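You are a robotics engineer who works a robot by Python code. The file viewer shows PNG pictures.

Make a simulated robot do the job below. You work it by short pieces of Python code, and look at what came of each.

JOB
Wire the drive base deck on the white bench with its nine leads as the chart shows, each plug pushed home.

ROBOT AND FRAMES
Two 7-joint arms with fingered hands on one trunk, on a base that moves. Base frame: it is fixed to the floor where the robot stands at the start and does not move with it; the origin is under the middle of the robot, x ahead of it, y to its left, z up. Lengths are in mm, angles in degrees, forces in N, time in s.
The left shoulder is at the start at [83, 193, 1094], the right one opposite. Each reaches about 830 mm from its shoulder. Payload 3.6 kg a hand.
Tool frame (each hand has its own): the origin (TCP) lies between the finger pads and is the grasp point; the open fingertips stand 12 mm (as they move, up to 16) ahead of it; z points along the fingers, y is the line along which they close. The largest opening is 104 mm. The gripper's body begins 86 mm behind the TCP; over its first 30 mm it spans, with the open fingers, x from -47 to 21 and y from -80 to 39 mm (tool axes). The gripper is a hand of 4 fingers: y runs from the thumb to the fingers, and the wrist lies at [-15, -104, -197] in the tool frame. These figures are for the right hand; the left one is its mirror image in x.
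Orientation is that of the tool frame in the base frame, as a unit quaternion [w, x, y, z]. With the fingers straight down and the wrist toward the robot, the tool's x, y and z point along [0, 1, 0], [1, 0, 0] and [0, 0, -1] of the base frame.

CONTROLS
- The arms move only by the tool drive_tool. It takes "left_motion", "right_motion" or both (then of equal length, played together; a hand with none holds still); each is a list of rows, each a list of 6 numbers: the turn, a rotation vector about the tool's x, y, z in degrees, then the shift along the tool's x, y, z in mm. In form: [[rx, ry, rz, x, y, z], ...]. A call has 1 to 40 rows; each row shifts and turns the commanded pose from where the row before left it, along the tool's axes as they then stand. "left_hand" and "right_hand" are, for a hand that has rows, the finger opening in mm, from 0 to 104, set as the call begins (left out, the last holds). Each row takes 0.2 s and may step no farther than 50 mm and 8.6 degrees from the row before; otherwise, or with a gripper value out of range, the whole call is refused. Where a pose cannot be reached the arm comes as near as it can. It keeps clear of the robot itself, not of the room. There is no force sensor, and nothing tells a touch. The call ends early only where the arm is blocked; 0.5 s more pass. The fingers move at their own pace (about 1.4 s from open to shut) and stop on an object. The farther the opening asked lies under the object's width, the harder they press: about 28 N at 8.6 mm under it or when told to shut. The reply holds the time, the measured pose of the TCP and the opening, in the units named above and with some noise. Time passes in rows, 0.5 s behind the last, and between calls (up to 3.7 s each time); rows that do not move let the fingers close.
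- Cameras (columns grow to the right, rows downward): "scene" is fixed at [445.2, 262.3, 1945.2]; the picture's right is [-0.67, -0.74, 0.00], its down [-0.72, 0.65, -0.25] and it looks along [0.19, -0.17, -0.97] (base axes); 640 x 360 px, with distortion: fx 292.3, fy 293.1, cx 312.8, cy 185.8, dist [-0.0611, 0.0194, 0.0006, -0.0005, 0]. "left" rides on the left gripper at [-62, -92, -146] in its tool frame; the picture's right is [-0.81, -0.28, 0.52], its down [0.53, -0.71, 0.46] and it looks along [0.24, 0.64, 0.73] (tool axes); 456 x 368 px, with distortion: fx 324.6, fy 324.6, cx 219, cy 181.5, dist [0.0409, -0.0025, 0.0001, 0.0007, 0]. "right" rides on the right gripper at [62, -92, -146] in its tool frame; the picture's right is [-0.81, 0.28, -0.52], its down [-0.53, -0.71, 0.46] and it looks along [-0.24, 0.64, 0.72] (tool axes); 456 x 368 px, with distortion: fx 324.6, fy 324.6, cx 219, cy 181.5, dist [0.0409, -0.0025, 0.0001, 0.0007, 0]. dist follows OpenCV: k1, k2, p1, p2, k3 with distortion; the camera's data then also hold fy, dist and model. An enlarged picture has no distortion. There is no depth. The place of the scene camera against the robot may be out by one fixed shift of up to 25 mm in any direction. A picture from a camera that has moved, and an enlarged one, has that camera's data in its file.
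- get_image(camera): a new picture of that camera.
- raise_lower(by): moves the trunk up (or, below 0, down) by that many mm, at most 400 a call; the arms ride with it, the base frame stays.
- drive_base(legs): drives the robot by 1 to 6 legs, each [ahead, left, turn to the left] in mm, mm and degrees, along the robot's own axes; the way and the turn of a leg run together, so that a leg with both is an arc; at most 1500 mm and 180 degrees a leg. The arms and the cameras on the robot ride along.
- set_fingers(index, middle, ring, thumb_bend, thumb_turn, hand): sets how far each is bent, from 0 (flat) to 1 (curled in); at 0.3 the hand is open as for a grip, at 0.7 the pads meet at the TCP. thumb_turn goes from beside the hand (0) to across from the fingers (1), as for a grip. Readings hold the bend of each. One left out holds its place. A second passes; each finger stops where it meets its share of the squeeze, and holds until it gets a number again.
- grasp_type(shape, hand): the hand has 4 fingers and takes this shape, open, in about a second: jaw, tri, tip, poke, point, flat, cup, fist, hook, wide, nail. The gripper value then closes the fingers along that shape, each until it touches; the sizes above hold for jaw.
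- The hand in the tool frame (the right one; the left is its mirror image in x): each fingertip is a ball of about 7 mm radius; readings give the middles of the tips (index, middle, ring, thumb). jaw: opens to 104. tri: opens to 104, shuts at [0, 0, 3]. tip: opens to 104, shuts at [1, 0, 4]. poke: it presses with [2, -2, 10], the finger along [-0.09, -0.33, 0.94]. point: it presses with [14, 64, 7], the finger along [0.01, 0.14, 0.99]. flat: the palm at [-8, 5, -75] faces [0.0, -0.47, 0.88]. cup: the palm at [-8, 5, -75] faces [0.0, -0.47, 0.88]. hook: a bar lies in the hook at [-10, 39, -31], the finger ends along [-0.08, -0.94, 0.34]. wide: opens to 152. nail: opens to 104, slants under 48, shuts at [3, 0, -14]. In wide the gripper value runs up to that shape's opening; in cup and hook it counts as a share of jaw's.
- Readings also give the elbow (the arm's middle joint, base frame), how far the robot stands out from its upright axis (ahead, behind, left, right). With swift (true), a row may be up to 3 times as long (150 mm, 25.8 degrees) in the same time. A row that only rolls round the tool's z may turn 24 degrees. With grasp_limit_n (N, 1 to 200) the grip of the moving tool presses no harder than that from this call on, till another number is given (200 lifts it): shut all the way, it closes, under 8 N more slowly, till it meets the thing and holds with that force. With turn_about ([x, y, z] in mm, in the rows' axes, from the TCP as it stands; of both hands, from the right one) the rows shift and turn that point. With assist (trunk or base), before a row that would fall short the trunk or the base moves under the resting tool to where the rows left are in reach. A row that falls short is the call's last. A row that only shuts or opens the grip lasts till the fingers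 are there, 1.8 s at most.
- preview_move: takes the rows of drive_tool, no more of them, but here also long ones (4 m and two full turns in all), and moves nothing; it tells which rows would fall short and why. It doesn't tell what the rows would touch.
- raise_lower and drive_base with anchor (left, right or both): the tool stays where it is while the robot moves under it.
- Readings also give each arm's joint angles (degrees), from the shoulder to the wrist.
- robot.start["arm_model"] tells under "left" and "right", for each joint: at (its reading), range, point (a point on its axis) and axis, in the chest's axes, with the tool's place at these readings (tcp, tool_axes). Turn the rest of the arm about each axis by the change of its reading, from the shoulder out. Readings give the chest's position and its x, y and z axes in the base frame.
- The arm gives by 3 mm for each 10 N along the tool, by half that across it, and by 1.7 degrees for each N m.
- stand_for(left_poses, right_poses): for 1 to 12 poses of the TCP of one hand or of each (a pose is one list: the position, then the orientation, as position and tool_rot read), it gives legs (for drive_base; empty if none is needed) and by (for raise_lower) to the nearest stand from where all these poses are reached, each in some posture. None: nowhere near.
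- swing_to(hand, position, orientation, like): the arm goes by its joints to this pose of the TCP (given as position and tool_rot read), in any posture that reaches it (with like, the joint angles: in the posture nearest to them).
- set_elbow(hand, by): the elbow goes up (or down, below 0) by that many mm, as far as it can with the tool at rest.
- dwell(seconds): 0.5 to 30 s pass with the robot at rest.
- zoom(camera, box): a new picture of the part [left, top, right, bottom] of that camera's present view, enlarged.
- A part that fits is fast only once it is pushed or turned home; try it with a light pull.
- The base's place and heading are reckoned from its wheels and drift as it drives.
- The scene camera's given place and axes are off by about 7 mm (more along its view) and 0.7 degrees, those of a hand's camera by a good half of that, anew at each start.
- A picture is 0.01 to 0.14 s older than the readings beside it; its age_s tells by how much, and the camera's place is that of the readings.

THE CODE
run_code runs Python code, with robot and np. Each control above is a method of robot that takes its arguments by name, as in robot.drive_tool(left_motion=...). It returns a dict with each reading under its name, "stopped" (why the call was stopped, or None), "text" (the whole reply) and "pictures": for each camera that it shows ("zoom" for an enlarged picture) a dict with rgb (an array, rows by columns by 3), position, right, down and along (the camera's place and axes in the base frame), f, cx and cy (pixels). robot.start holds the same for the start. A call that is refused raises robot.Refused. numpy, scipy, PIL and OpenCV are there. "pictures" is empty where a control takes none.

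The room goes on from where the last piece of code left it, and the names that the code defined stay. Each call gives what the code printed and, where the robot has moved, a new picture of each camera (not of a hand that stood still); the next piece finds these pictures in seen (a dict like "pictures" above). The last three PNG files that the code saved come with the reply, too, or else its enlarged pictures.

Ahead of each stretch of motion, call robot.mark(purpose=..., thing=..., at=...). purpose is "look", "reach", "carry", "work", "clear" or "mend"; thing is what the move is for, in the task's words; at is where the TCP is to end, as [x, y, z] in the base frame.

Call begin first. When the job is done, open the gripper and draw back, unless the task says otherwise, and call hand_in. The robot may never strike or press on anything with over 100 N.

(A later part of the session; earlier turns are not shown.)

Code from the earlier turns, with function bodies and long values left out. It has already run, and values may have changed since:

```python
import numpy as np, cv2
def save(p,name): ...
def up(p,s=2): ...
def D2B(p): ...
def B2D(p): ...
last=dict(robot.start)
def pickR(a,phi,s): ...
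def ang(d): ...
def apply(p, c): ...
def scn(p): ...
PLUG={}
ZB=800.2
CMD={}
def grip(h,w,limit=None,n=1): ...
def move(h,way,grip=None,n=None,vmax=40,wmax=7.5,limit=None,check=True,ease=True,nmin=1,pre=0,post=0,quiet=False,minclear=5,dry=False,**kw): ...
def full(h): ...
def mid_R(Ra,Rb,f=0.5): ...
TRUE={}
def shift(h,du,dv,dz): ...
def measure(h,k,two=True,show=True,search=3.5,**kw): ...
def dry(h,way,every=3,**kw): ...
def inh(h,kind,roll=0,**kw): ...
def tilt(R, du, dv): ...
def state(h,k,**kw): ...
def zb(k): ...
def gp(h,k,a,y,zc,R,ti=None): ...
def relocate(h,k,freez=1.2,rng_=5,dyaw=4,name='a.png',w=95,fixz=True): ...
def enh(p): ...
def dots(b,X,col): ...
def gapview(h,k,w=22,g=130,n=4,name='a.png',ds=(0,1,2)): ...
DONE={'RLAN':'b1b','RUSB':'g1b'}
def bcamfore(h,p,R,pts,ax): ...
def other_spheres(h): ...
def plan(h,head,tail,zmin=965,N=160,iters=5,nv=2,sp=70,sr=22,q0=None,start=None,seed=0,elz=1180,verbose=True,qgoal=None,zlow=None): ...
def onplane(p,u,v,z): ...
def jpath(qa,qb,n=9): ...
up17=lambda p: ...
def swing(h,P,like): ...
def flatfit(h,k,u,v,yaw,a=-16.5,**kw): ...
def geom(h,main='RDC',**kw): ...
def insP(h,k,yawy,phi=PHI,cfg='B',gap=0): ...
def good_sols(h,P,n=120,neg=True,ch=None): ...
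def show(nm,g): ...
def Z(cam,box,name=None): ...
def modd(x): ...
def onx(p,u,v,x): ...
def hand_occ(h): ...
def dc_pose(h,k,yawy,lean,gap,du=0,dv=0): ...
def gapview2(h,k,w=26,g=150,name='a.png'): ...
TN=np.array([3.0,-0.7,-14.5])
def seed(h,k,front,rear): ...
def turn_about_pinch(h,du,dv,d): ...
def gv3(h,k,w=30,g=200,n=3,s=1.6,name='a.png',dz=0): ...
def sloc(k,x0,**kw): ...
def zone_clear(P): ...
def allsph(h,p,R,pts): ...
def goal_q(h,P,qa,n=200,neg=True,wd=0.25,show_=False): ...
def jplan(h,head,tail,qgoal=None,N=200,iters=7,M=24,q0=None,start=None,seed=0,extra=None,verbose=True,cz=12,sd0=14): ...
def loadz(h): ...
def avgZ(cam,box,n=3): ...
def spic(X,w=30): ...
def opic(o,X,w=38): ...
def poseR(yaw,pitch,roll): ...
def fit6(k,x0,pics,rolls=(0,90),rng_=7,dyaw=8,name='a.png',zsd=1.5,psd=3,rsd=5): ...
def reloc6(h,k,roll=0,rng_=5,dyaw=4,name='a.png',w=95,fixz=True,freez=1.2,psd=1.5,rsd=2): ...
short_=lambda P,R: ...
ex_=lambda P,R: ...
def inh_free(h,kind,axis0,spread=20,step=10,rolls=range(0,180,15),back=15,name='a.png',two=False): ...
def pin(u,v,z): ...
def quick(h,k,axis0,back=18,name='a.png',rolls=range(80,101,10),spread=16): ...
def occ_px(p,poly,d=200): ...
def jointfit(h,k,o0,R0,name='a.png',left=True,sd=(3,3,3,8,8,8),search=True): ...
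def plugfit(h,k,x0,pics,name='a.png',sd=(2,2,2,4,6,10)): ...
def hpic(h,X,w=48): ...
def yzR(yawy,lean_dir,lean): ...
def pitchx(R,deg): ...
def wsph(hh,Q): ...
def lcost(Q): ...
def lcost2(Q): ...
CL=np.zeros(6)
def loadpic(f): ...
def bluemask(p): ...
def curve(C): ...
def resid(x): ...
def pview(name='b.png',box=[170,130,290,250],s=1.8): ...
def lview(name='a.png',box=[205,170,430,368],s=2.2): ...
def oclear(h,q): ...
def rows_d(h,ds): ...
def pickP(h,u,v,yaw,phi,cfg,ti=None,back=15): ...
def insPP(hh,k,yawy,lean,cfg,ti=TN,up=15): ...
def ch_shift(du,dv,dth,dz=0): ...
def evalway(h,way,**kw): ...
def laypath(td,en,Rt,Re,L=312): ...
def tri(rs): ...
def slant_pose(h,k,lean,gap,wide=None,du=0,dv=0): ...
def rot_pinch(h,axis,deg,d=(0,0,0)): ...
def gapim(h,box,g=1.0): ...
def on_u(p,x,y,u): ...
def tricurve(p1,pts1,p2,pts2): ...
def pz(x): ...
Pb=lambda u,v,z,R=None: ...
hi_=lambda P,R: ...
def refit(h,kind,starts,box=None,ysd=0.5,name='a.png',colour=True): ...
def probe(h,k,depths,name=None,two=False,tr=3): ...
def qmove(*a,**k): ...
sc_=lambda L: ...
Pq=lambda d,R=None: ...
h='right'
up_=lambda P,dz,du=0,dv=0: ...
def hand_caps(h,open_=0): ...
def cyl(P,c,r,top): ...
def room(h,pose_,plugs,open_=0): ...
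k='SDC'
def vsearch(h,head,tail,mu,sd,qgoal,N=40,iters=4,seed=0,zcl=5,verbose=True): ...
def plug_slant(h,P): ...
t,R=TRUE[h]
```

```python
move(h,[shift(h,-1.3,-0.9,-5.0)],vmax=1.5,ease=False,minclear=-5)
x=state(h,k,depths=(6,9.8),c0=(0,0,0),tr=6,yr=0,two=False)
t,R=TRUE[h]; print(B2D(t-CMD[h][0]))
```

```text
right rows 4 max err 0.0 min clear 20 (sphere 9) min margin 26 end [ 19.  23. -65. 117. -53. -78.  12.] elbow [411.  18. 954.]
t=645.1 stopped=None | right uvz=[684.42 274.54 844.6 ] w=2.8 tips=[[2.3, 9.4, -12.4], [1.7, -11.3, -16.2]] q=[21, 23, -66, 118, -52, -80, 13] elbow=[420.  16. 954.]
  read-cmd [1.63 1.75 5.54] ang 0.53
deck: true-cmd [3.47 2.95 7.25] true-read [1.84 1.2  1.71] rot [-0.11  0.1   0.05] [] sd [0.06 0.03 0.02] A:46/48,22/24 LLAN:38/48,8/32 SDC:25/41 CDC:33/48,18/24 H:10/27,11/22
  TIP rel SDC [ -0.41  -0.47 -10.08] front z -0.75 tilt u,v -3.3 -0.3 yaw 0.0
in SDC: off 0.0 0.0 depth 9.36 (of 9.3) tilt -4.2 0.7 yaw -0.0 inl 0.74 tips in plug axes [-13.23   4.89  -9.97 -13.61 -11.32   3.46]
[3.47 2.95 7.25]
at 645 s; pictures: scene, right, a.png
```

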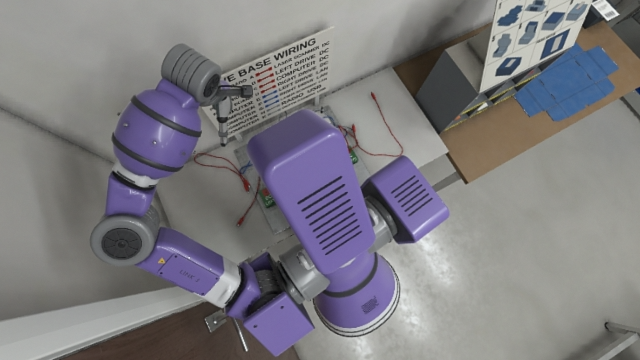

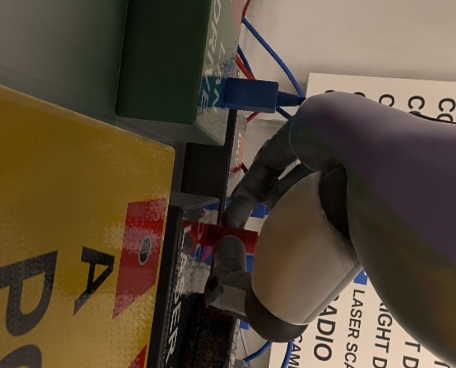

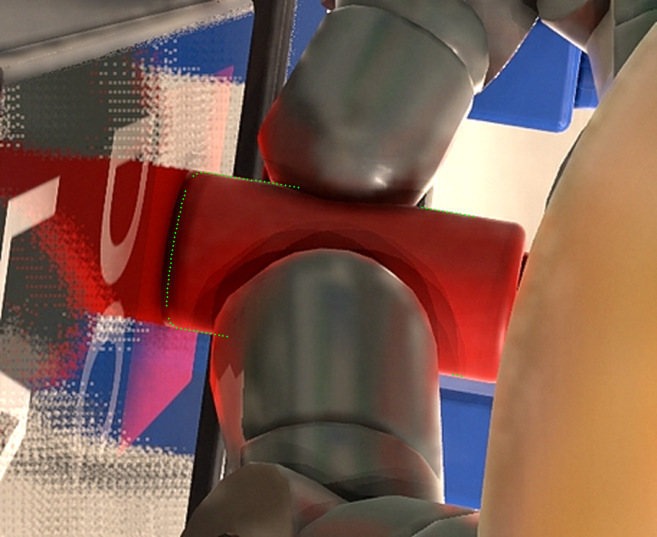

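```python
g0=gapim(h,[178,212,218,252])
move(h,[shift(h,0,0,-2.0)],vmax=1.5,ease=False,minclear=-5)
x=probe(h,k,(8,9.9))
g1=gapim(h,[178,212,218,252]); save(np.hstack([g0,g1]),'a.png'); zp=CMD[h][0].copy()
```

```text
right rows 2 max err 0.0 min clear 18 (sphere 9) min margin 27 end [ 20.  23. -65. 117. -53. -78.  13.] elbow [415.  17. 955.]
t=645.8 stopped=None | right uvz=[683.42 275.63 844.7 ] w=2.8 tips=[[2.3, 9.4, -12.4], [1.3, -11.4, -16.3]] q=[21, 23, -66, 117, -52, -79, 13] elbow=[420.  16. 954.]
  read-cmd [0.63 2.83 7.64] ang 0.63
   cmd z 837.1 true-cmd [3.41 2.95 8.69] depth 9.23 tilt -4.0 0.6 yaw -0.0 tips a [-12.5 -13.3]
at 646 s; pictures: scene, a.png
```

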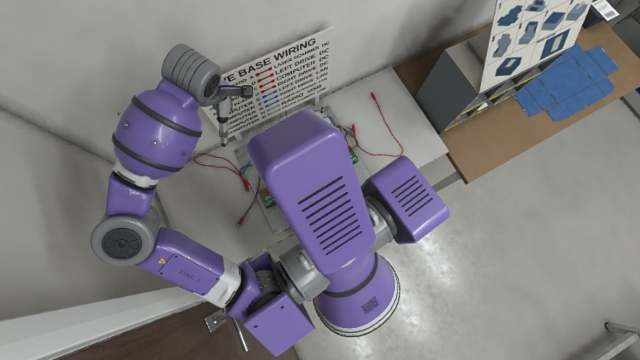

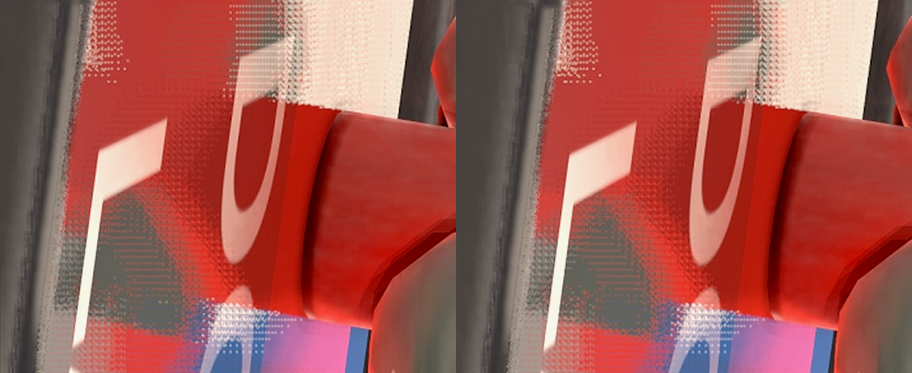

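```python
move(h,[shift(h,1.6,2.0,9.5)],vmax=3.2,ease=False,minclear=-5)
x=probe(h,k,(7,9.9))
g1=gapim(h,[178,212,218,252]); save(np.hstack([g0,g1]),'a.png')
```

```text
right rows 4 max err 0.0 min clear 20 (sphere 9) min margin 26 end [ 20.  22. -64. 118. -52. -78.  11.] elbow [412.  21. 955.]
t=647.0 stopped=None | right uvz=[685.63 275.06 846.4 ] w=1.7 tips=[[3.9, 9.5, -12.1], [2.9, -12.0, -14.8]] q=[21, 23, -66, 118, -52, -80, 12] elbow=[422.  20. 955.]
  read-cmd [ 1.24  0.26 -0.16] ang 0.17
   cmd z 846.6 true-cmd [2.26 1.   1.11] depth 8.68 tilt -0.5 1.1 yaw -0.0 tips a [-12.  -13.3]
at 647 s; pictures: scene, a.png
```

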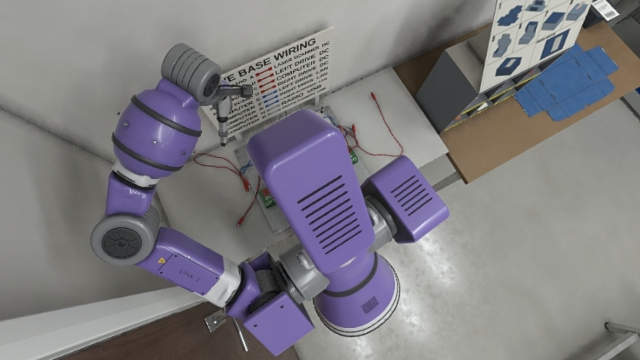

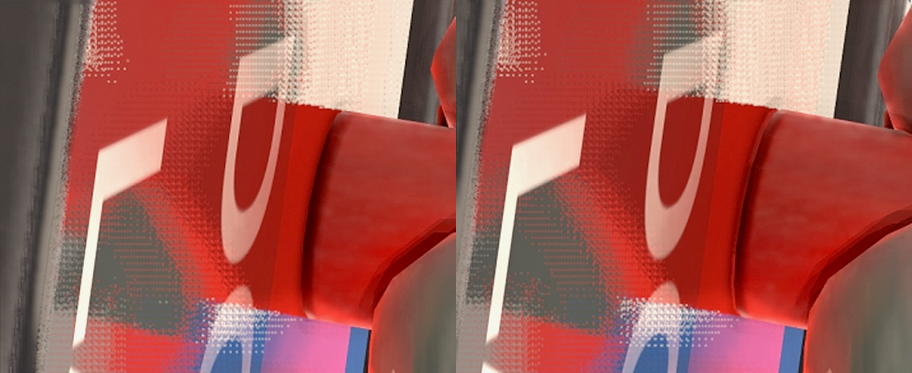

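```python
move(h,[shift(h,-0.8,-1.4,-7.0)],vmax=3.6,ease=False,minclear=-5)
robot.mark(purpose='clear',thing='red DC lead plug in LASER DC',at=shift(h,-10,10,40)[0].round().tolist())
move(h,[shift(h,0.6,1.0,3.5)],vmax=4,grip=21,limit=10,post=3,minclear=-5)
save(gapim(h,[165,195,265,275]),'a.png'); print(last['right_fingertips'])
lview('b.png',box=[205,130,456,368],s=2)
```

```text
right rows 2 max err 0.0 min clear 21 (sphere 9) min margin 26 end [ 20.  23. -65. 118. -53. -79.  12.] elbow [416.  18. 954.]
t=647.9 stopped=None | right uvz=[684.46 276.   844.9 ] w=2.1 tips=[[2.9, 9.4, -12.4], [2.5, -12.3, -14.7]] q=[21, 23, -66, 118, -52, -79, 13] elbow=[418.  20. 956.]
  read-cmd [0.87 2.6  5.34] ang 0.62
right rows 1 max err 0.0 min clear 24 (sphere 9) min margin 26 end [ 20.  23. -66. 118. -52. -79.  12.] elbow [417.  18. 956.]
t=649.2 stopped=None | right uvz=[683.73 275.19 844.1 ] w=21.9 tips=[[2.0, 18.8, -13.0], [2.2, -19.0, -14.9]] q=[21, 23, -66, 118, -52, -80, 12] elbow=[421.  17. 958.]
  read-cmd [-0.45  0.8   1.04] ang 0.17
[[2.0, 18.8, -13.0], [-8.1, -3.6, -48.8], [-24.3, -6.4, -56.8], [2.2, -19.0, -14.9]]
at 649 s; pictures: scene, right, a.png, b.png
```

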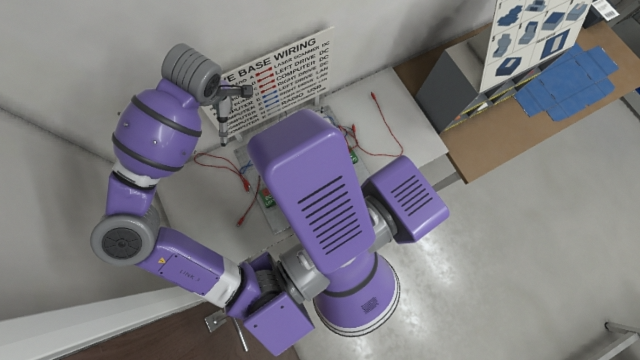

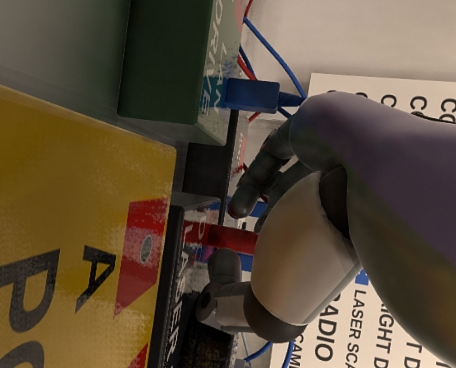

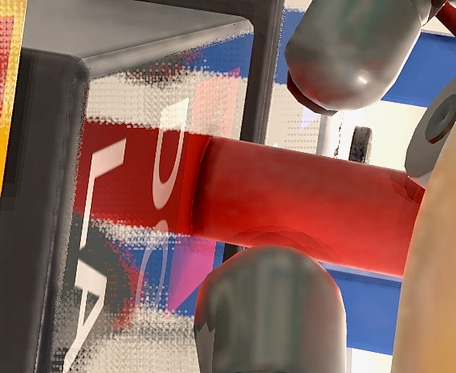

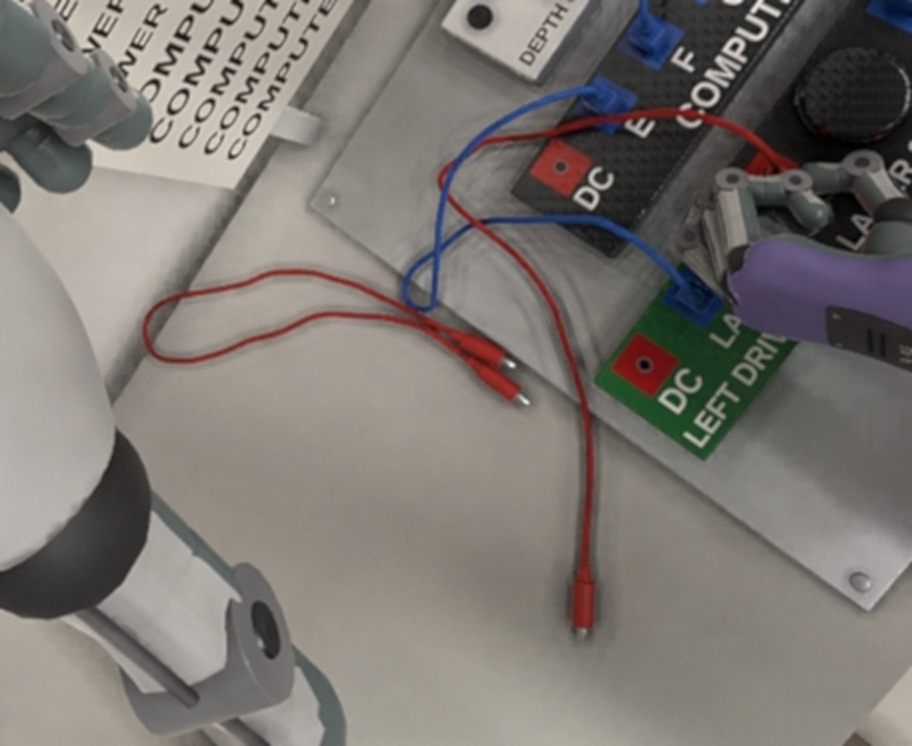

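```python
DONE['SDC']='r3a'
ps=scn(full('scene')); print(onplane(ps,239,225,806),onplane(ps,244,216,806))
X=onplane(ps,241,221,806); X=D2B(X)
pl=apply(full('left'),CL); a=onplane(pl,205+582/2*251/456/ (251/456)/ (456/251),130+628/2/(456/251),806); print(a)
q=opic('left',X); save(up(q,2),'b.png'); save(up(spic(X),2),'a.png')
```

```text
[613.09 554.99 806.  ] [635.99 522.96 806.  ]
[621.93 497.81 806.  ]
at 649 s; pictures: b.png, a.png
```

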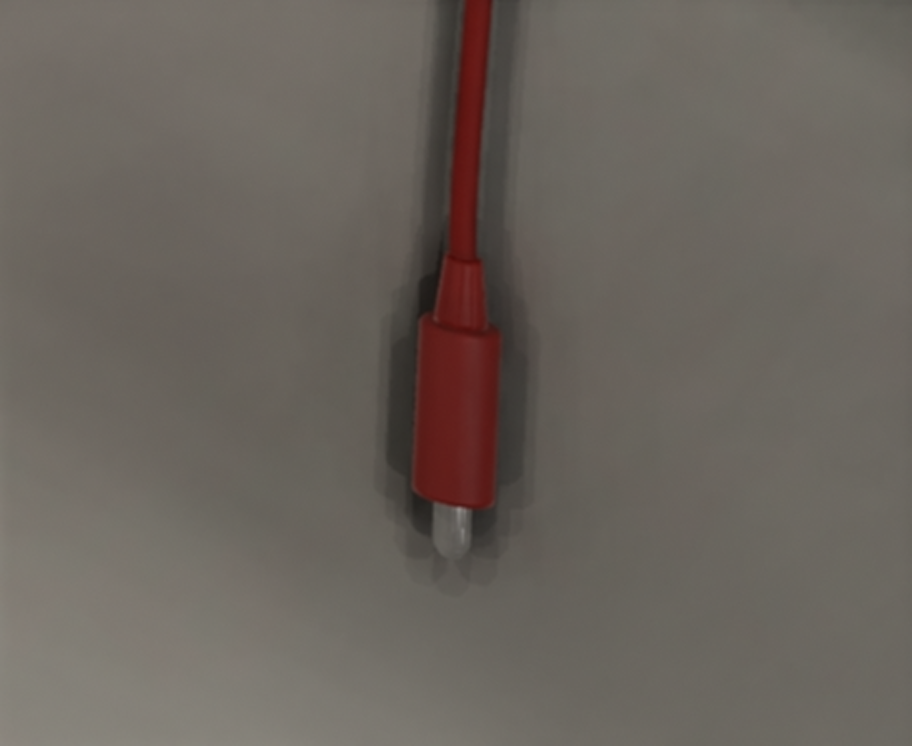

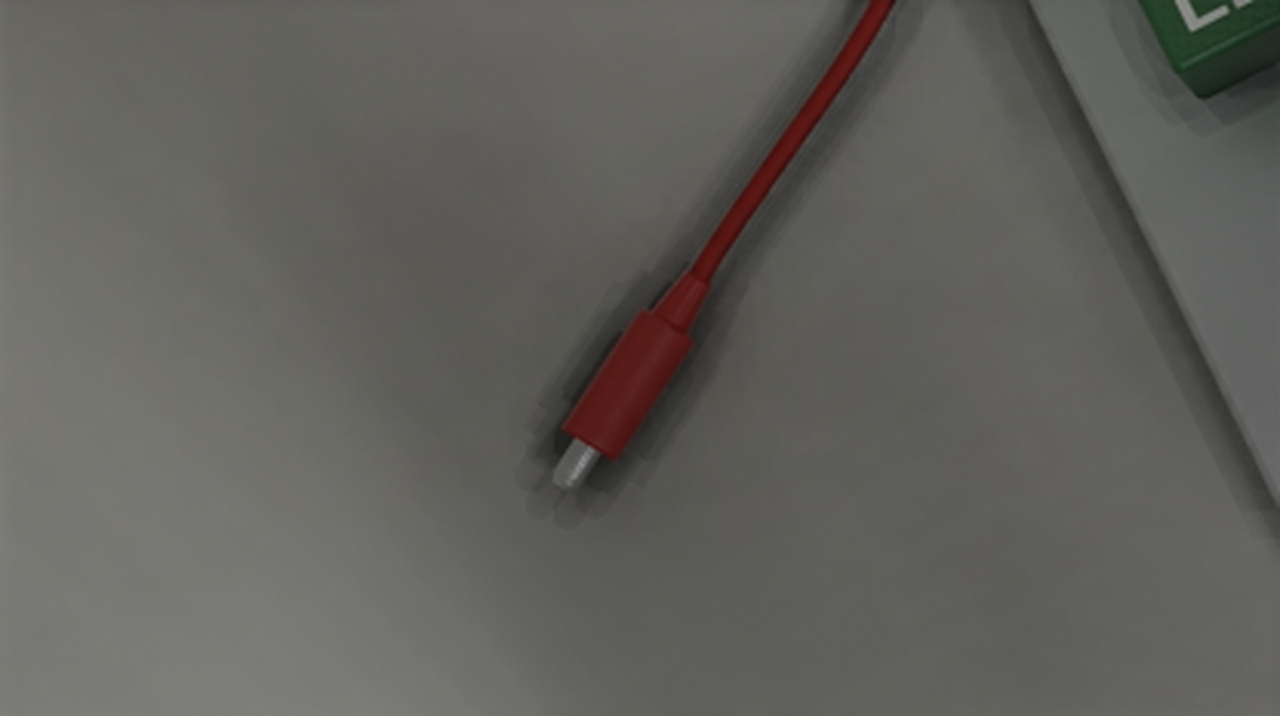

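```python
sp=spic(X); a=onplane(sp,592/2,445/2,806); b=onplane(sp,665/2,325/2,806); yaw=np.degrees(np.arctan2(a[1]-b[1],a[0]-b[0])); print(a,yaw)
k='r3b'; r=fit6(k,(a[0],a[1],yaw),[sp,q],rolls=(0,),name='a.png',psd=8,zsd=3); PLUG[k]=np.r_[r[0][0],r[0][1]-2.5,ZB+6,r[0][3]]
for phi in (58,62,66):
    Rn=pitchx(pickR(ang(PLUG[k][3]),phi,1),3.2); s=good_sols(h,gp(h,k,-16,0,7,Rn,ti=TN)); print(k,phi,s and (s[0].round(),round(s[1]),round(s[2])))
```

```text
[615.05 555.78 806.  ] 123.48842776703842
r3b roll 0 [615.13 555.82 808.3  121.12   1.45   6.77] score 0.46 0.79
r3b 58 (array([ 56.,  11., -90.,  93.,   3., -42.,  90.]), 34, 12)
r3b 62 (array([ 63.,   9., -99.,  94.,   3., -47.,  98.]), 32, 15)
r3b 66 (array([ 55.,   9., -89.,  94.,   3., -52.,  84.]), 32, 18)
at 649 s; pictures: a.png
```

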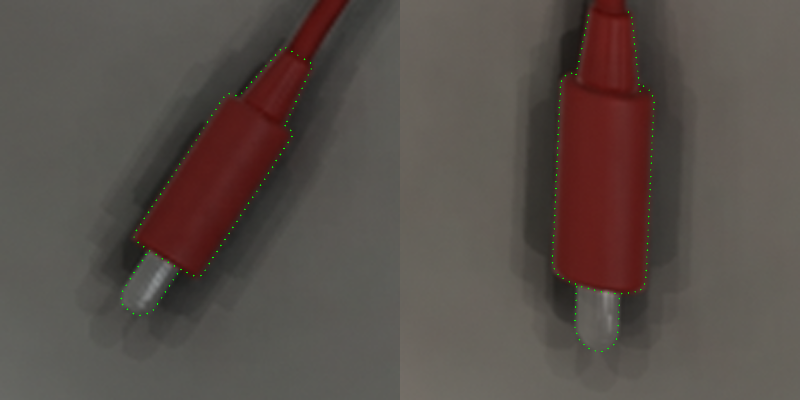

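```python
PHIn=61; Rn=pitchx(pickR(ang(PLUG[k][3]),PHIn,1),3.2); P=gp(h,k,-17,0,6.3,Rn,ti=TN)
head=[shift(h,-7,6,14),shift(h,-22,12,50),shift(h,-36,25,90)]
tail=[up_(P,70),up_(P,24)]
way=head+[(D2B([625,430,945]),mid_R(CMD[h][1],Rn,.55))]+tail
print(evalway(h,way)); dry(h,way,every=2)
for w in head: print(room(h,w,['LLAN','SDC']))
```

```text
{'n': 17, 'err': np.float64(0.0), 'clear': 37, 'marg': 10, 'q6': 53, 'oc': 189, 'cam': 0, 'dq': 9, 'end': array([ 24.,  -1., -52.,  98.,   5., -53.,  39.])}
right rows 17 max err 0.0 min clear 37 (sphere 8) min margin 10 end [ 24.  -1. -52.  98.   5. -53.  39.] elbow [430. 144. 944.]
[676. 281. 861.] [ 20.  22. -66. 121. -53. -82.   9.] 0.0 42 [414.  25. 953.]
[651. 295. 926.] [ 18.  16. -67. 132. -56. -89.  -4.] 0.0 107 [398.  54. 945.]
[641. 330. 939.] [ 15.   7. -62. 134. -50. -91.  -7.] 0.0 123 [380. 102. 939.]
[634. 371. 943.] [ 14.  -2. -57. 133. -42. -92.  -5.] 0.0 131 [370. 147. 942.]
[627. 413. 945.] [ 15.  -8. -54. 131. -32. -93.   1.] 0.0 132 [374. 179. 947.]
[623. 458. 939.] [ 19. -10. -52. 126. -21. -92.  12.] 0.0 122 [394. 189. 949.]
[622. 512. 910.] [ 22.  -8. -51. 116.  -9. -81.  27.] 0.0 111 [414. 183. 948.]
[622. 542. 866.] [ 24.  -4. -50. 106.   3. -65.  36.] 0.0 82 [424. 162. 945.]
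[622. 542. 814.] [ 24.  -1. -52.  98.   5. -53.  39.] 0.0 37 [430. 144. 944.]
every row is in reach
{'dome': (21, 5), 'face': (17, 5), 'LLAN': (5, 2), 'LLAN~': (4, 2), 'SDC': (9, 0), 'SDC~': (13, 11)}
{'dome': (49, 3), 'face': (53, 5), 'LLAN': (32, 1), 'LLAN~': (11, 2), 'SDC': (29, 0), 'SDC~': (21, 0)}
{'dome': (90, 3), 'face': (93, 5), 'LLAN': (66, 1), 'LLAN~': (40, 1), 'SDC': (71, 0), 'SDC~': (52, 0)}
at 649 s; pictures: scene
```

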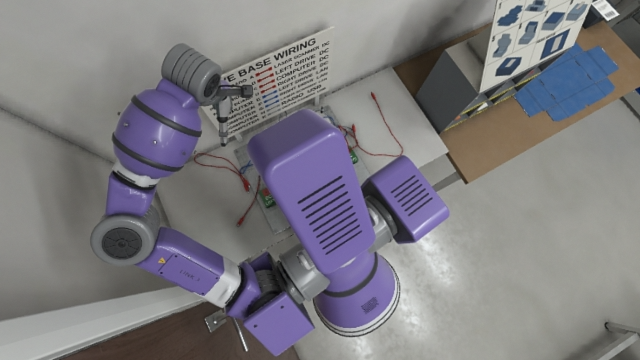

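```python
robot.mark(purpose='reach',thing='red DC lead plug for socket A',at=P[0].round().tolist())
move(h,way,vmax=34,post=1)
x=reloc6(h,k,0,fixz=False,psd=4)
```

```text
right rows 17 max err 0.0 min clear 37 (sphere 8) min margin 10 end [ 24.  -1. -52.  98.   5. -53.  39.] elbow [430. 144. 944.]
t=653.2 stopped=None | right uvz=[622.72 543.23 815.9 ] w=20.9 tips=[[2.0, 19.0, -13.0], [3.6, -17.8, -15.3]] q=[28, 1, -56, 98, 5, -53, 44] elbow=[444. 139. 946.]
  read-cmd [0.38 0.9  1.84] ang 0.06
r3b [615.91 555.25 807.16 120.06   1.9    0.02] dz 0.98 +- 0.47 score 0.77 0.9 tips(a,left,up) [-18.6  -18.43  28.49 -18.    18.46  29.47]
at 653 s; pictures: scene, right, a.png
```

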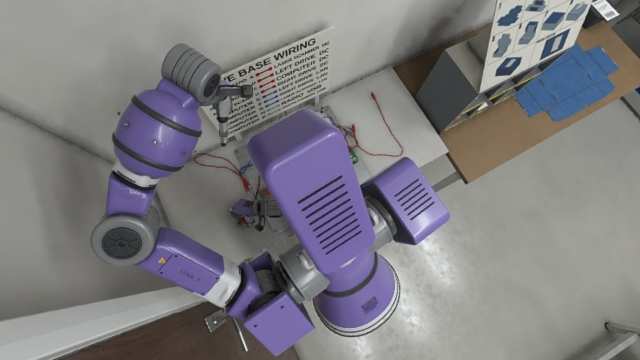

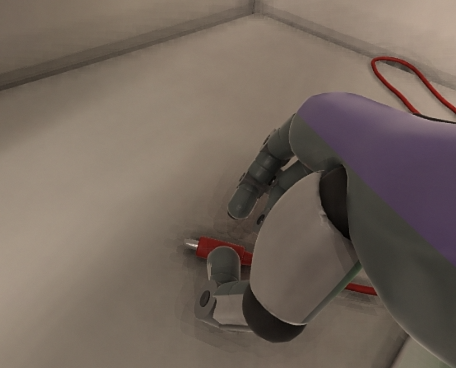

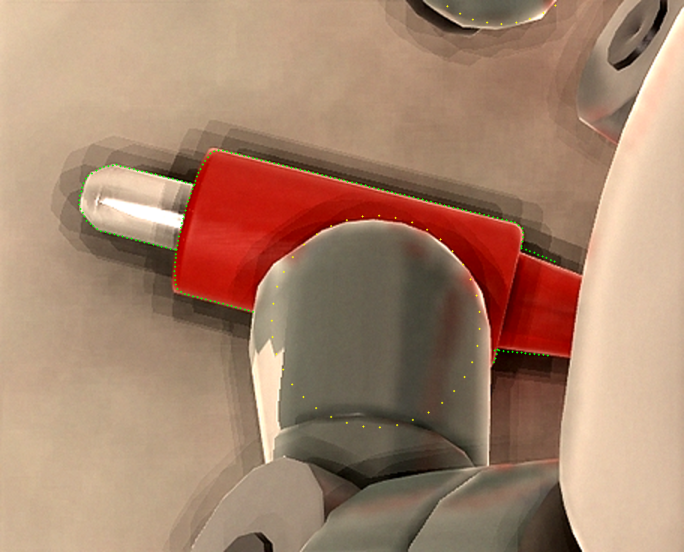

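```python
Rn=pitchx(pickR(ang(PLUG[k][3]),PHIn,1),3.5); P=gp(h,k,-17,0,6.0,Rn,ti=TN)
move(h,[up_(P,12),P],vmax=9,minclear=-5)
x=reloc6(h,k,0,fixz=False,name='b.png',psd=4)
```

```text
right rows 4 max err 0.0 min clear 13 (sphere 9) min margin 25 end [ 29.   3. -59.  93.   3. -48.  49.] elbow [453. 131. 946.]
t=654.5 stopped=None | right uvz=[624.17 543.19 793.6 ] w=21.5 tips=[[2.0, 19.0, -13.0], [4.6, -17.6, -15.3]] q=[26, 1, -55, 94, 4, -49, 44] elbow=[440. 138. 945.]
  read-cmd [ 1.18 -0.97  3.84] ang 0.38
r3b [616.42 556.   805.62 121.09  -1.1    0.23] dz -0.55 +- 0.26 score 0.88 0.94 tips(a,left,up) [-18.45 -18.61   5.81 -15.55  18.01   7.13]
at 655 s; pictures: scene, right, b.png
```

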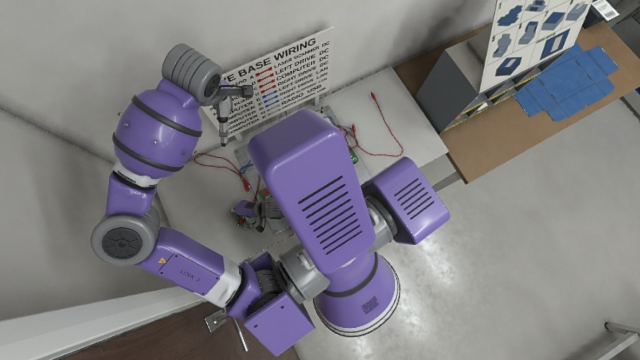

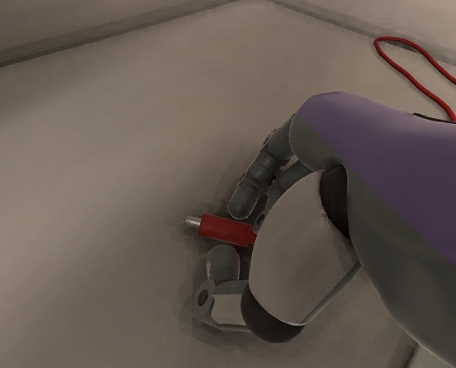

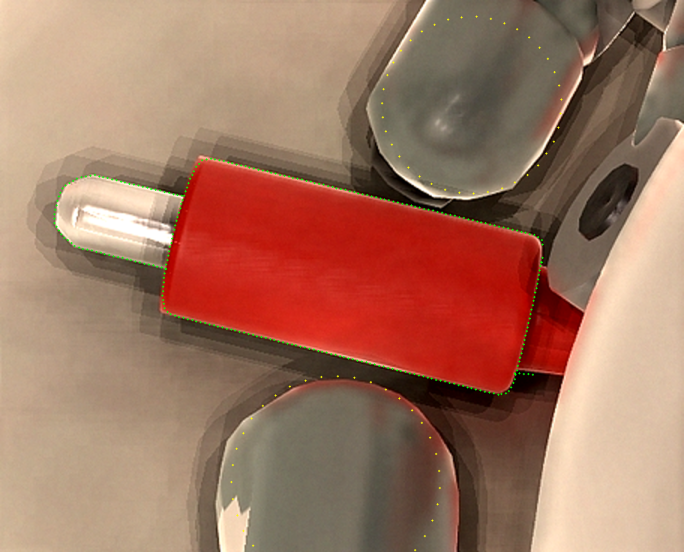

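```python
grip(h,0,limit=6)
robot.mark(purpose='carry',thing='red DC lead plug for socket A',at=shift(h,0,0,45)[0].round().tolist())
move(h,[shift(h,0,0,16),shift(h,-6,-6,45)],vmax=11,limit=10,minclear=-5)
x=inh(h,'dc',phi=PHIn,back=17,rots=[(0,b,c) for b in range(-10,21,5) for c in (-8,-4,0,4,8)])
```

```text
t=656.2 stopped=None | right uvz=[623.56 543.55 793.1 ] w=6.4 tips=[[3.7, 9.7, -13.7], [3.9, -13.2, -15.7]] q=[26, 1, -55, 94, 4, -49, 44] elbow=[440. 138. 945.]
right rows 6 max err 0.0 min clear 18 (sphere 9) min margin 24 end [ 30.   4. -60. 103.   3. -57.  52.] elbow [461. 123. 948.]
t=657.9 stopped=None | right uvz=[616.99 538.57 835.1 ] w=5.1 tips=[[3.7, 9.7, -13.7], [3.5, -12.5, -15.3]] q=[26, 2, -55, 103, 4, -57, 45] elbow=[441. 138. 942.]
  read-cmd [-0.    0.41  0.34] ang 0.15
inhand x [ 0.11 -0.64  3.44 -0.    1.21 -5.65] inl 0.72 tip [25.22 -4.63  0.79] centre-mid [-0.63  3.45] back 17.1
  tips in plug axes [-17.73  11.72  -2.81 -16.47 -10.46  -4.09]
at 658 s; pictures: scene, right, a.png
```

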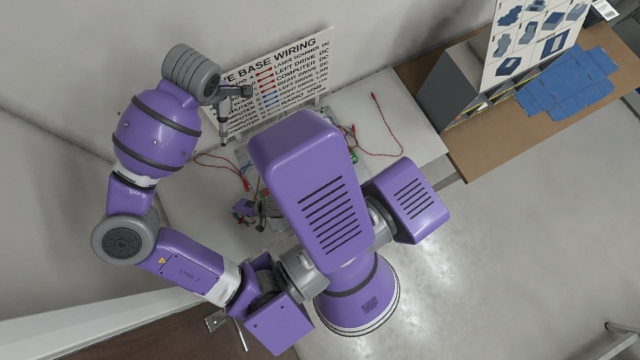

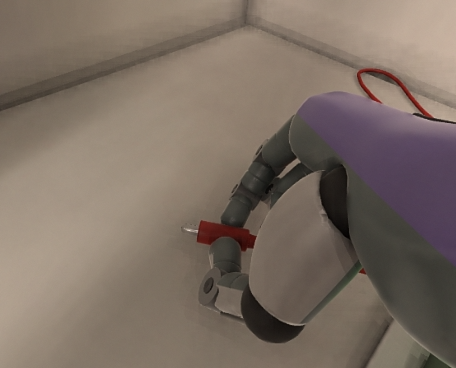

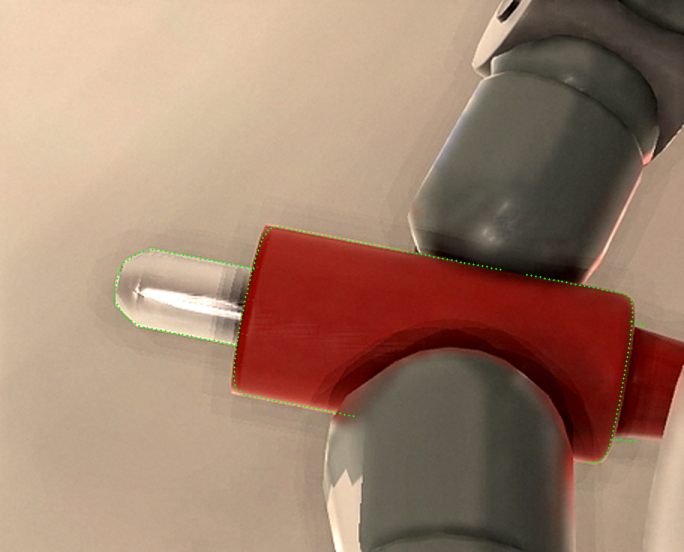

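```python
k='A'; YY=38; LN=52
tail=[dc_pose(h,k,YY,LN,70,-8,25),dc_pose(h,k,YY,LN,32,0,2)]
via=(D2B([580,440,915]),mid_R(CMD[h][1],tail[0][1],.55))
way=[via]+tail
print(evalway(h,way+[dc_pose(h,k,YY,LN,-9)])); dry(h,way+[dc_pose(h,k,YY,LN,-9)],every=2); print(room(h,dc_pose(h,k,YY,LN,-9),['SDC','LLAN']))
```

```text
{'n': 15, 'err': np.float64(0.0), 'clear': 33, 'marg': 11, 'q6': 62, 'oc': 183, 'cam': 0, 'dq': 9, 'end': array([  4.,  15., -65., 120., -70., -83.,  16.])}
right rows 15 max err 0.0 min clear 33 (sphere 9) min margin 11 end [  4.  15. -65. 120. -70. -83.  16.] elbow [326.  48. 951.]
[612. 533. 845.] [ 27.   2. -58. 106.  -0. -62.  47.] 0.0 62 [441. 134. 944.]
[596. 508. 876.] [ 29.   1. -65. 115. -11. -80.  46.] 0.0 87 [450. 141. 946.]
[585. 475. 901.] [ 32.  -0. -71. 121. -21. -96.  41.] 0.0 85 [458. 150. 949.]
[580. 438. 915.] [  28.   -2.  -75.  123.  -35. -104.   29.] 0.0 97 [436. 156. 946.]
[580. 388. 922.] [  18.   -1.  -73.  126.  -53. -101.   13.] 0.0 122 [382. 143. 940.]
[585. 331. 927.] [ 11.   5. -72. 129. -66. -96.   4.] 0.0 117 [349. 107. 941.]
[597. 285. 902.] [  6.  13. -68. 128. -70. -89.   6.] 0.0 86 [333.  61. 947.]
[599. 279. 848.] [  4.  15. -65. 120. -70. -83.  16.] 0.0 33 [326.  48. 951.]
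every row is in reach
{'dome': (73, 0), 'face': (8, 5), 'SDC': (65, 1), 'SDC~': (69, 1), 'LLAN': (54, 2), 'LLAN~': (59, 2)}
at 658 s; pictures: scene
```

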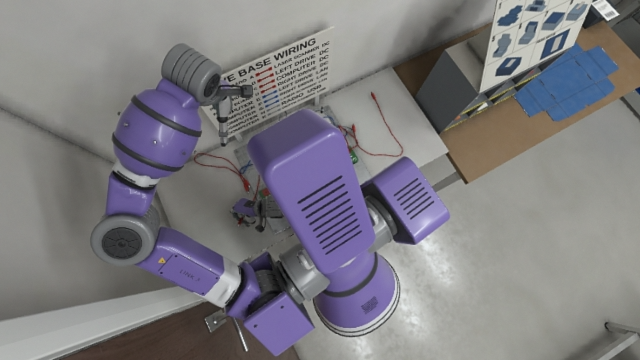

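```python
robot.mark(purpose='carry',thing='red DC lead plug for socket A',at=tail[-1][0].round().tolist())
move(h,way,vmax=30,post=1)
x=inh(h,'dc',phi=PHIn,back=17,rots=[(0,b,c) for b in range(-20,26,5) for c in (-8,-4,0,4,8)],rng_=7)
e=measure(h,k,two=False)
lview('b.png',box=[205,130,456,368],s=2)
```

```text
right rows 14 max err 0.0 min clear 62 (sphere 9) min margin 11 end [  4.  13. -66. 127. -70. -86.   8.] elbow [325.  57. 949.]
t=661.3 stopped=None | right uvz=[599.05 282.23 889.3 ] w=5.6 tips=[[3.7, 9.7, -13.7], [4.0, -13.4, -16.0]] q=[25, 19, -84, 126, -60, -106, 17] elbow=[433.  44. 947.]
  read-cmd [ 0.37  0.94 -0.13] ang 0.25
inhand x [ 0.42 -0.38  3.38  0.    6.08 -4.43] inl 0.88 tip [26.77 -4.26 -1.46] centre-mid [-0.38  3.39] back 17.1
  tips in plug axes [-17.66  11.9   -2.39 -16.5  -11.2   -4.43]
deck: true-cmd [0.37 1.55 0.98] true-read [-0.    0.61  1.11] rot [-0.01  0.18  0.03] [] sd [0.05 0.04 0.03] A:25/48,24/24 B:48/48,24/24 LDC:36/48,24/24 LLAN:41/48,7/32 SDC:30/48,0/24 SLAN:36/48,9/32
  TIP rel A [-1.66  5.01 30.86] front z 39.89 tilt u,v -8.4 12.5 yaw 38.7
inhand x [ 2.4  -0.53  3.2   0.    6.01 -4.42] inl 0.9 tip [26.75 -4.24 -1.42] centre-mid [-0.37  3.41] back 17.1
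  TIP rel A [-1.62  4.98 30.86] front z 39.88 tilt u,v -8.3 12.4 yaw 38.7
at 661 s; pictures: scene, right, a.png, b.png
```

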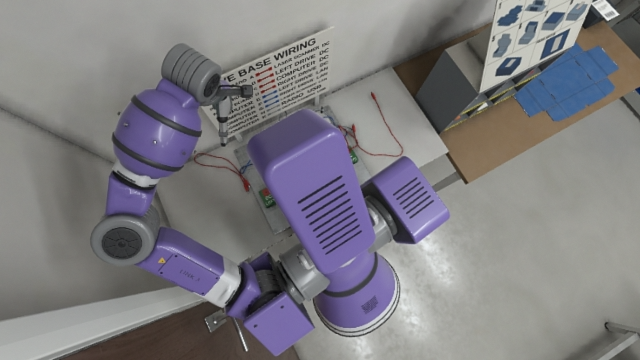

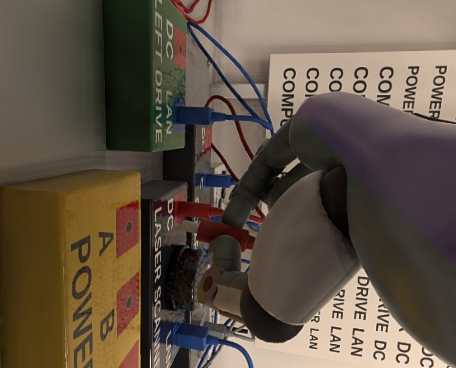

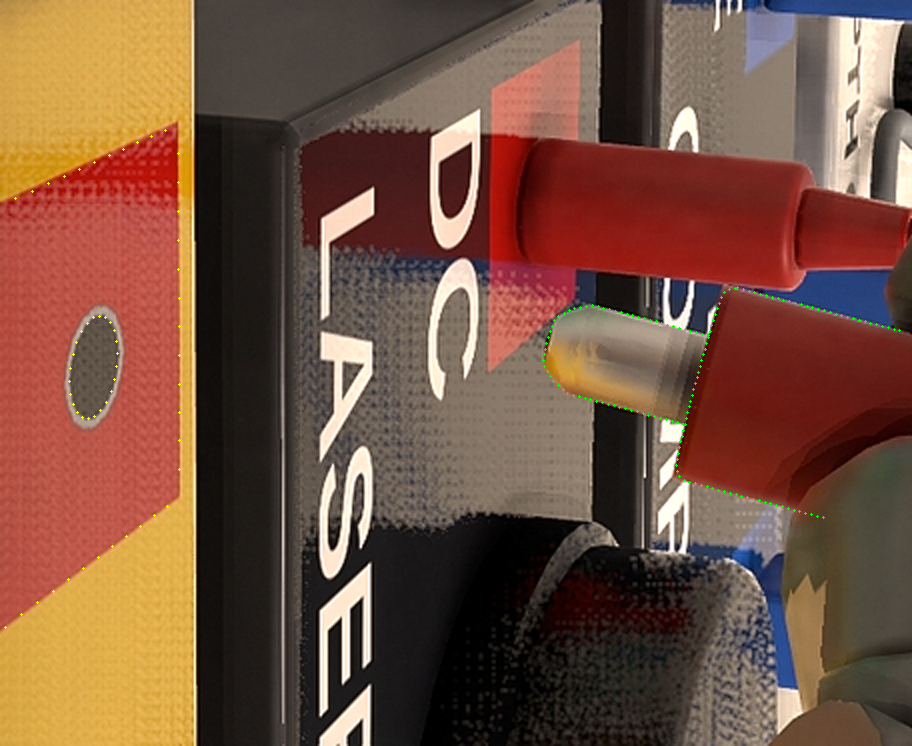

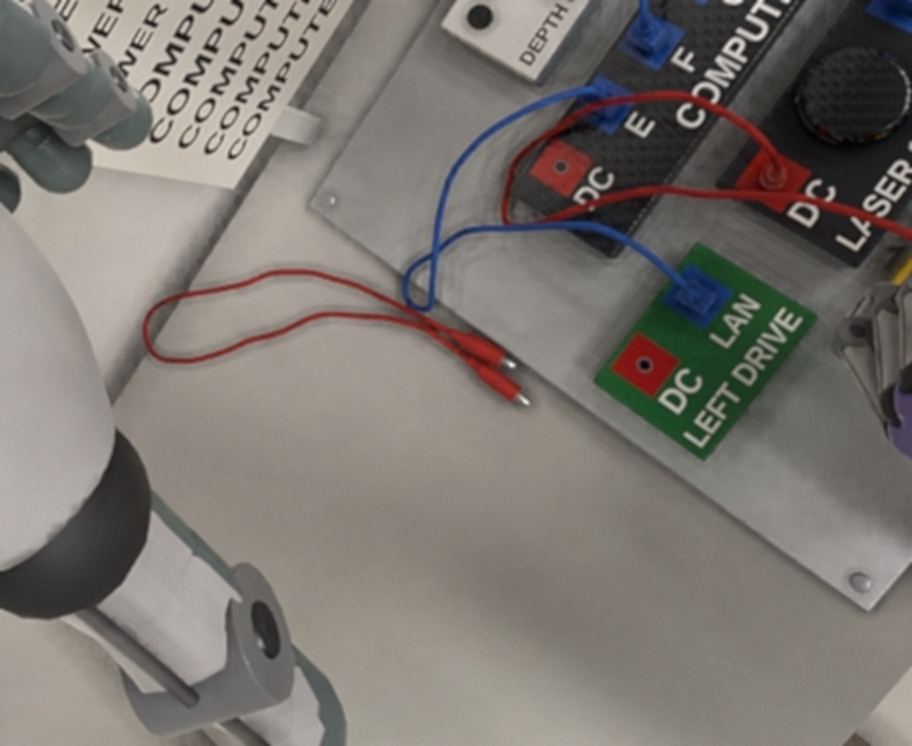

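```python
LN=56; YY=42
P=dc_pose(h,k,YY,LN,2.2,0.2,-0.3)
robot.mark(purpose='work',thing='red DC lead plug into socket A',at=P[0].round().tolist())
move(h,[dc_pose(h,k,YY,LN,9),P],vmax=9,post=1)
e=measure(h,k,two=False)
```

```text
right rows 5 max err 0.0 min clear 42 (sphere 9) min margin 15 end [ 10.  19. -72. 121. -68. -88.  13.] elbow [358.  35. 949.]
t=662.8 stopped=None | right uvz=[600.32 279.67 863.1 ] w=5.6 tips=[[3.7, 9.7, -13.7], [4.0, -13.4, -16.0]] q=[22, 21, -83, 122, -62, -99, 18] elbow=[414.  28. 954.]
  read-cmd [-0.28  1.4   1.17] ang 0.35
deck: true-cmd [1.66 0.72 2.08] true-read [ 1.94 -0.68  0.91] rot [-0.18  0.26  0.04] [] sd [0.08 0.05 0.03] A:31/48,17/24 B:48/48,23/24 LDC:47/48,22/24 LLAN:40/48,8/32 SDC:17/31,8/24 SLAN:36/48,3/32
  TIP rel A [ 1.46 -1.    3.37] front z 12.54 tilt u,v -7.5 8.4 yaw 42.3
inhand x [ 2.44 -0.61  3.17  0.    6.88 -4.49] inl 0.88 tip [26.94 -4.35 -1.76] centre-mid [-0.45  3.42] back 17.1
  TIP rel A [ 1.12 -0.79  3.4 ] front z 12.54 tilt u,v -8.1 9.0 yaw 42.3
at 663 s; pictures: scene, right, a.png
```

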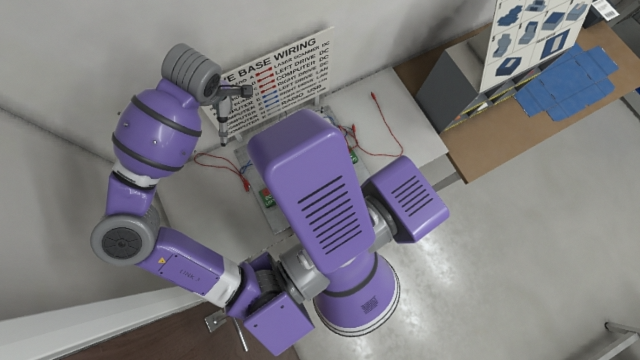

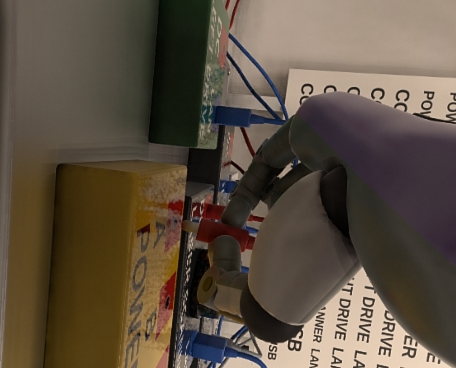

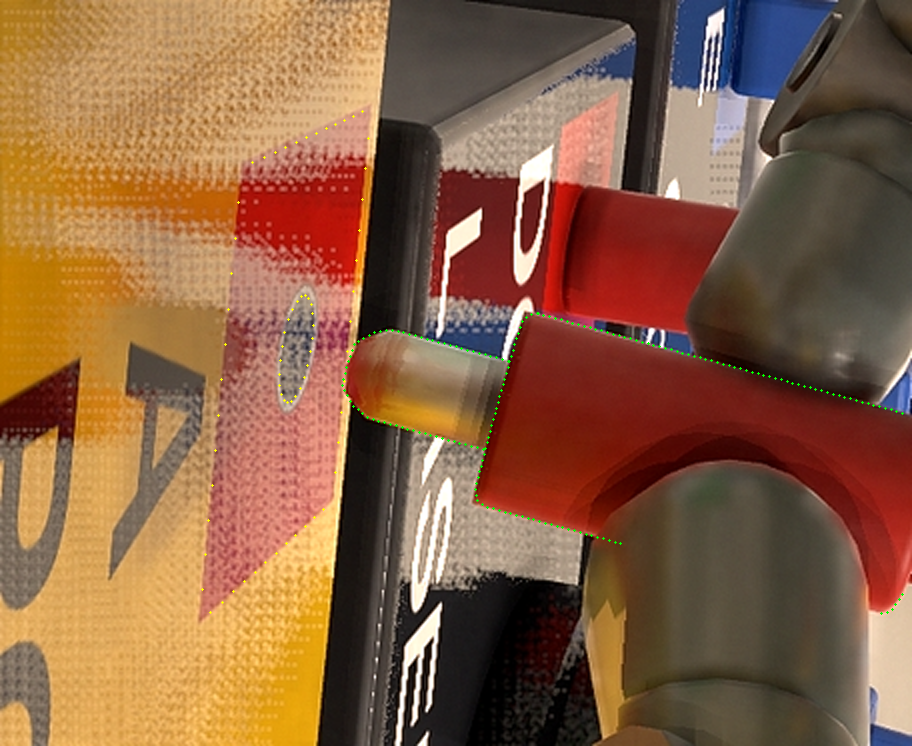

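```python
move(h,[shift(h,-1.0,0.8,-2.0),shift(h,-1.5,1.3,-5.8)],vmax=2.2,ease=False,minclear=-5)
e=measure(h,k,two=False)
```

```text
right rows 3 max err 0.0 min clear 37 (sphere 9) min margin 19 end [ 14.  19. -76. 120. -66. -92.  16.] elbow [376.  32. 949.]
t=663.9 stopped=None | right uvz=[597.44 279.65 857.6 ] w=5.6 tips=[[3.7, 9.7, -13.7], [4.0, -13.4, -16.0]] q=[24, 21, -85, 120, -61, -100, 20] elbow=[424.  26. 953.]
  read-cmd [-1.67  0.08  1.47] ang 0.41
deck: true-cmd [0.71 0.45 2.47] true-read [2.37 0.37 1.  ] rot [-0.18  0.2   0.18] [] sd [0.09 0.07 0.03] A:24/45,7/11 B:48/48,24/24 LDC:47/48,22/24 LLAN:41/48,9/32 SDC:13/31,4/24 SLAN:36/48,6/32
  TIP rel A [-1.32  0.26 -2.02] front z 7.12 tilt u,v -8.0 9.0 yaw 42.4
inhand x [ 1.99 -0.7   3.12 -0.    5.91 -3.23] inl 0.8 tip [26.44 -3.92 -1.63] centre-mid [-0.61  3.3 ] back 16.7
  TIP rel A [-0.76  0.24 -1.64] front z 7.53 tilt u,v -6.5 9.2 yaw 42.2
at 664 s; pictures: scene, right, a.png
```

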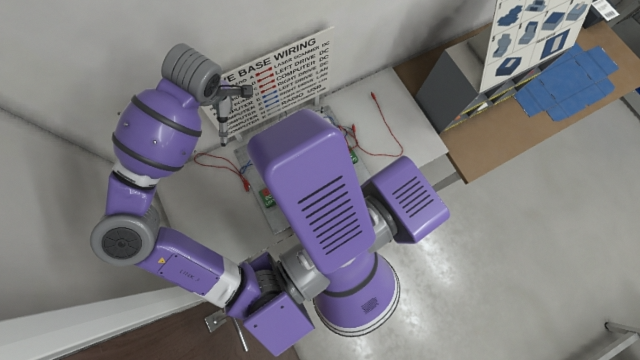

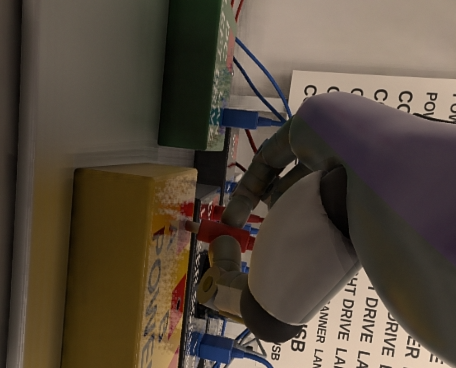

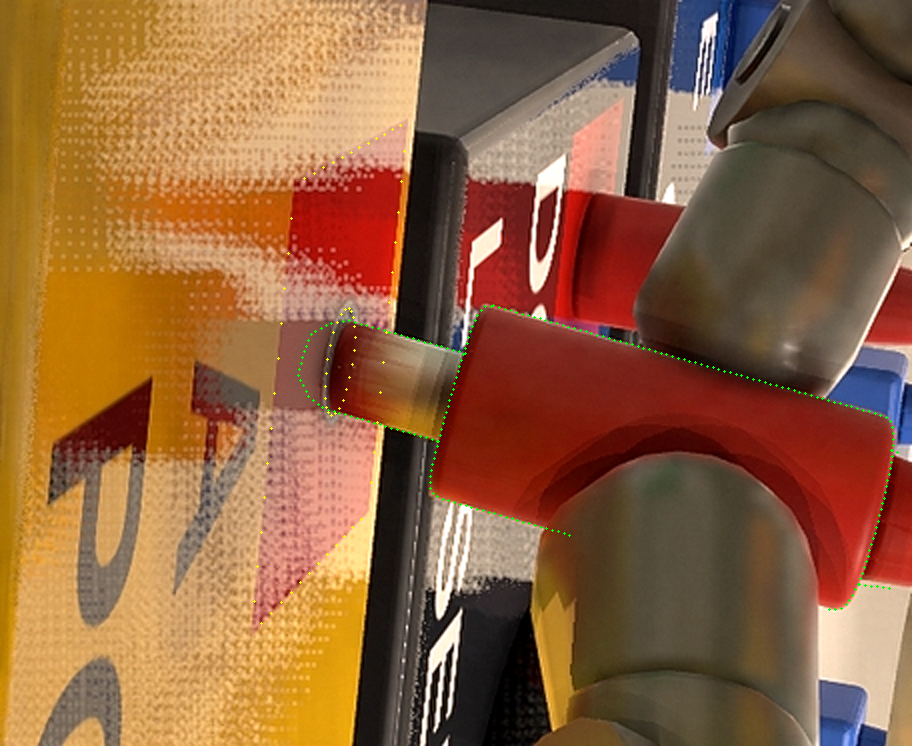

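```python
move(h,[shift(h,-1.0,1.3,-1.8),shift(h,-3.2,3.9,-4.2)],vmax=1.8,ease=False,minclear=-5)
x=state(h,k,depths=(2,9),c0=(0,0,0),tr=9,yr=0,two=False)
t,R=TRUE[h]; print(B2D(t-CMD[h][0]))
```

```text
right rows 4 max err 0.0 min clear 32 (sphere 9) min margin 18 end [ 13.  19. -75. 119. -68. -91.  16.] elbow [371.  36. 949.]
t=665.2 stopped=None | right uvz=[594.75 284.12 853.5 ] w=4.9 tips=[[3.4, 8.3, -12.4], [3.2, -13.5, -15.1]] q=[23, 20, -85, 119, -62, -100, 20] elbow=[419.  37. 951.]
  read-cmd [-1.16  0.65  1.57] ang 0.35
deck: true-cmd [0.95 0.71 3.96] true-read [2.11 0.06 2.39] rot [-0.16  0.25  0.2 ] [] sd [0.09 0.07 0.03] A:32/45,7/11 B:48/48,24/24 LDC:48/48,22/24 LLAN:41/48,9/32 SDC:10/28,7/24 SLAN:29/43,6/32
  TIP rel A [-3.75  4.36 -4.34] front z 4.83 tilt u,v -6.5 9.1 yaw 42.4
in A: off -0.5 0.1 depth 3.98 (of 9.3) tilt -0.9 0.9 yaw -0.0 inl 0.87 tips in plug axes [-16.26   6.74  -8.4  -16.14 -10.91   4.68]
[0.95 0.71 3.96]
at 665 s; pictures: scene, right, a.png
```

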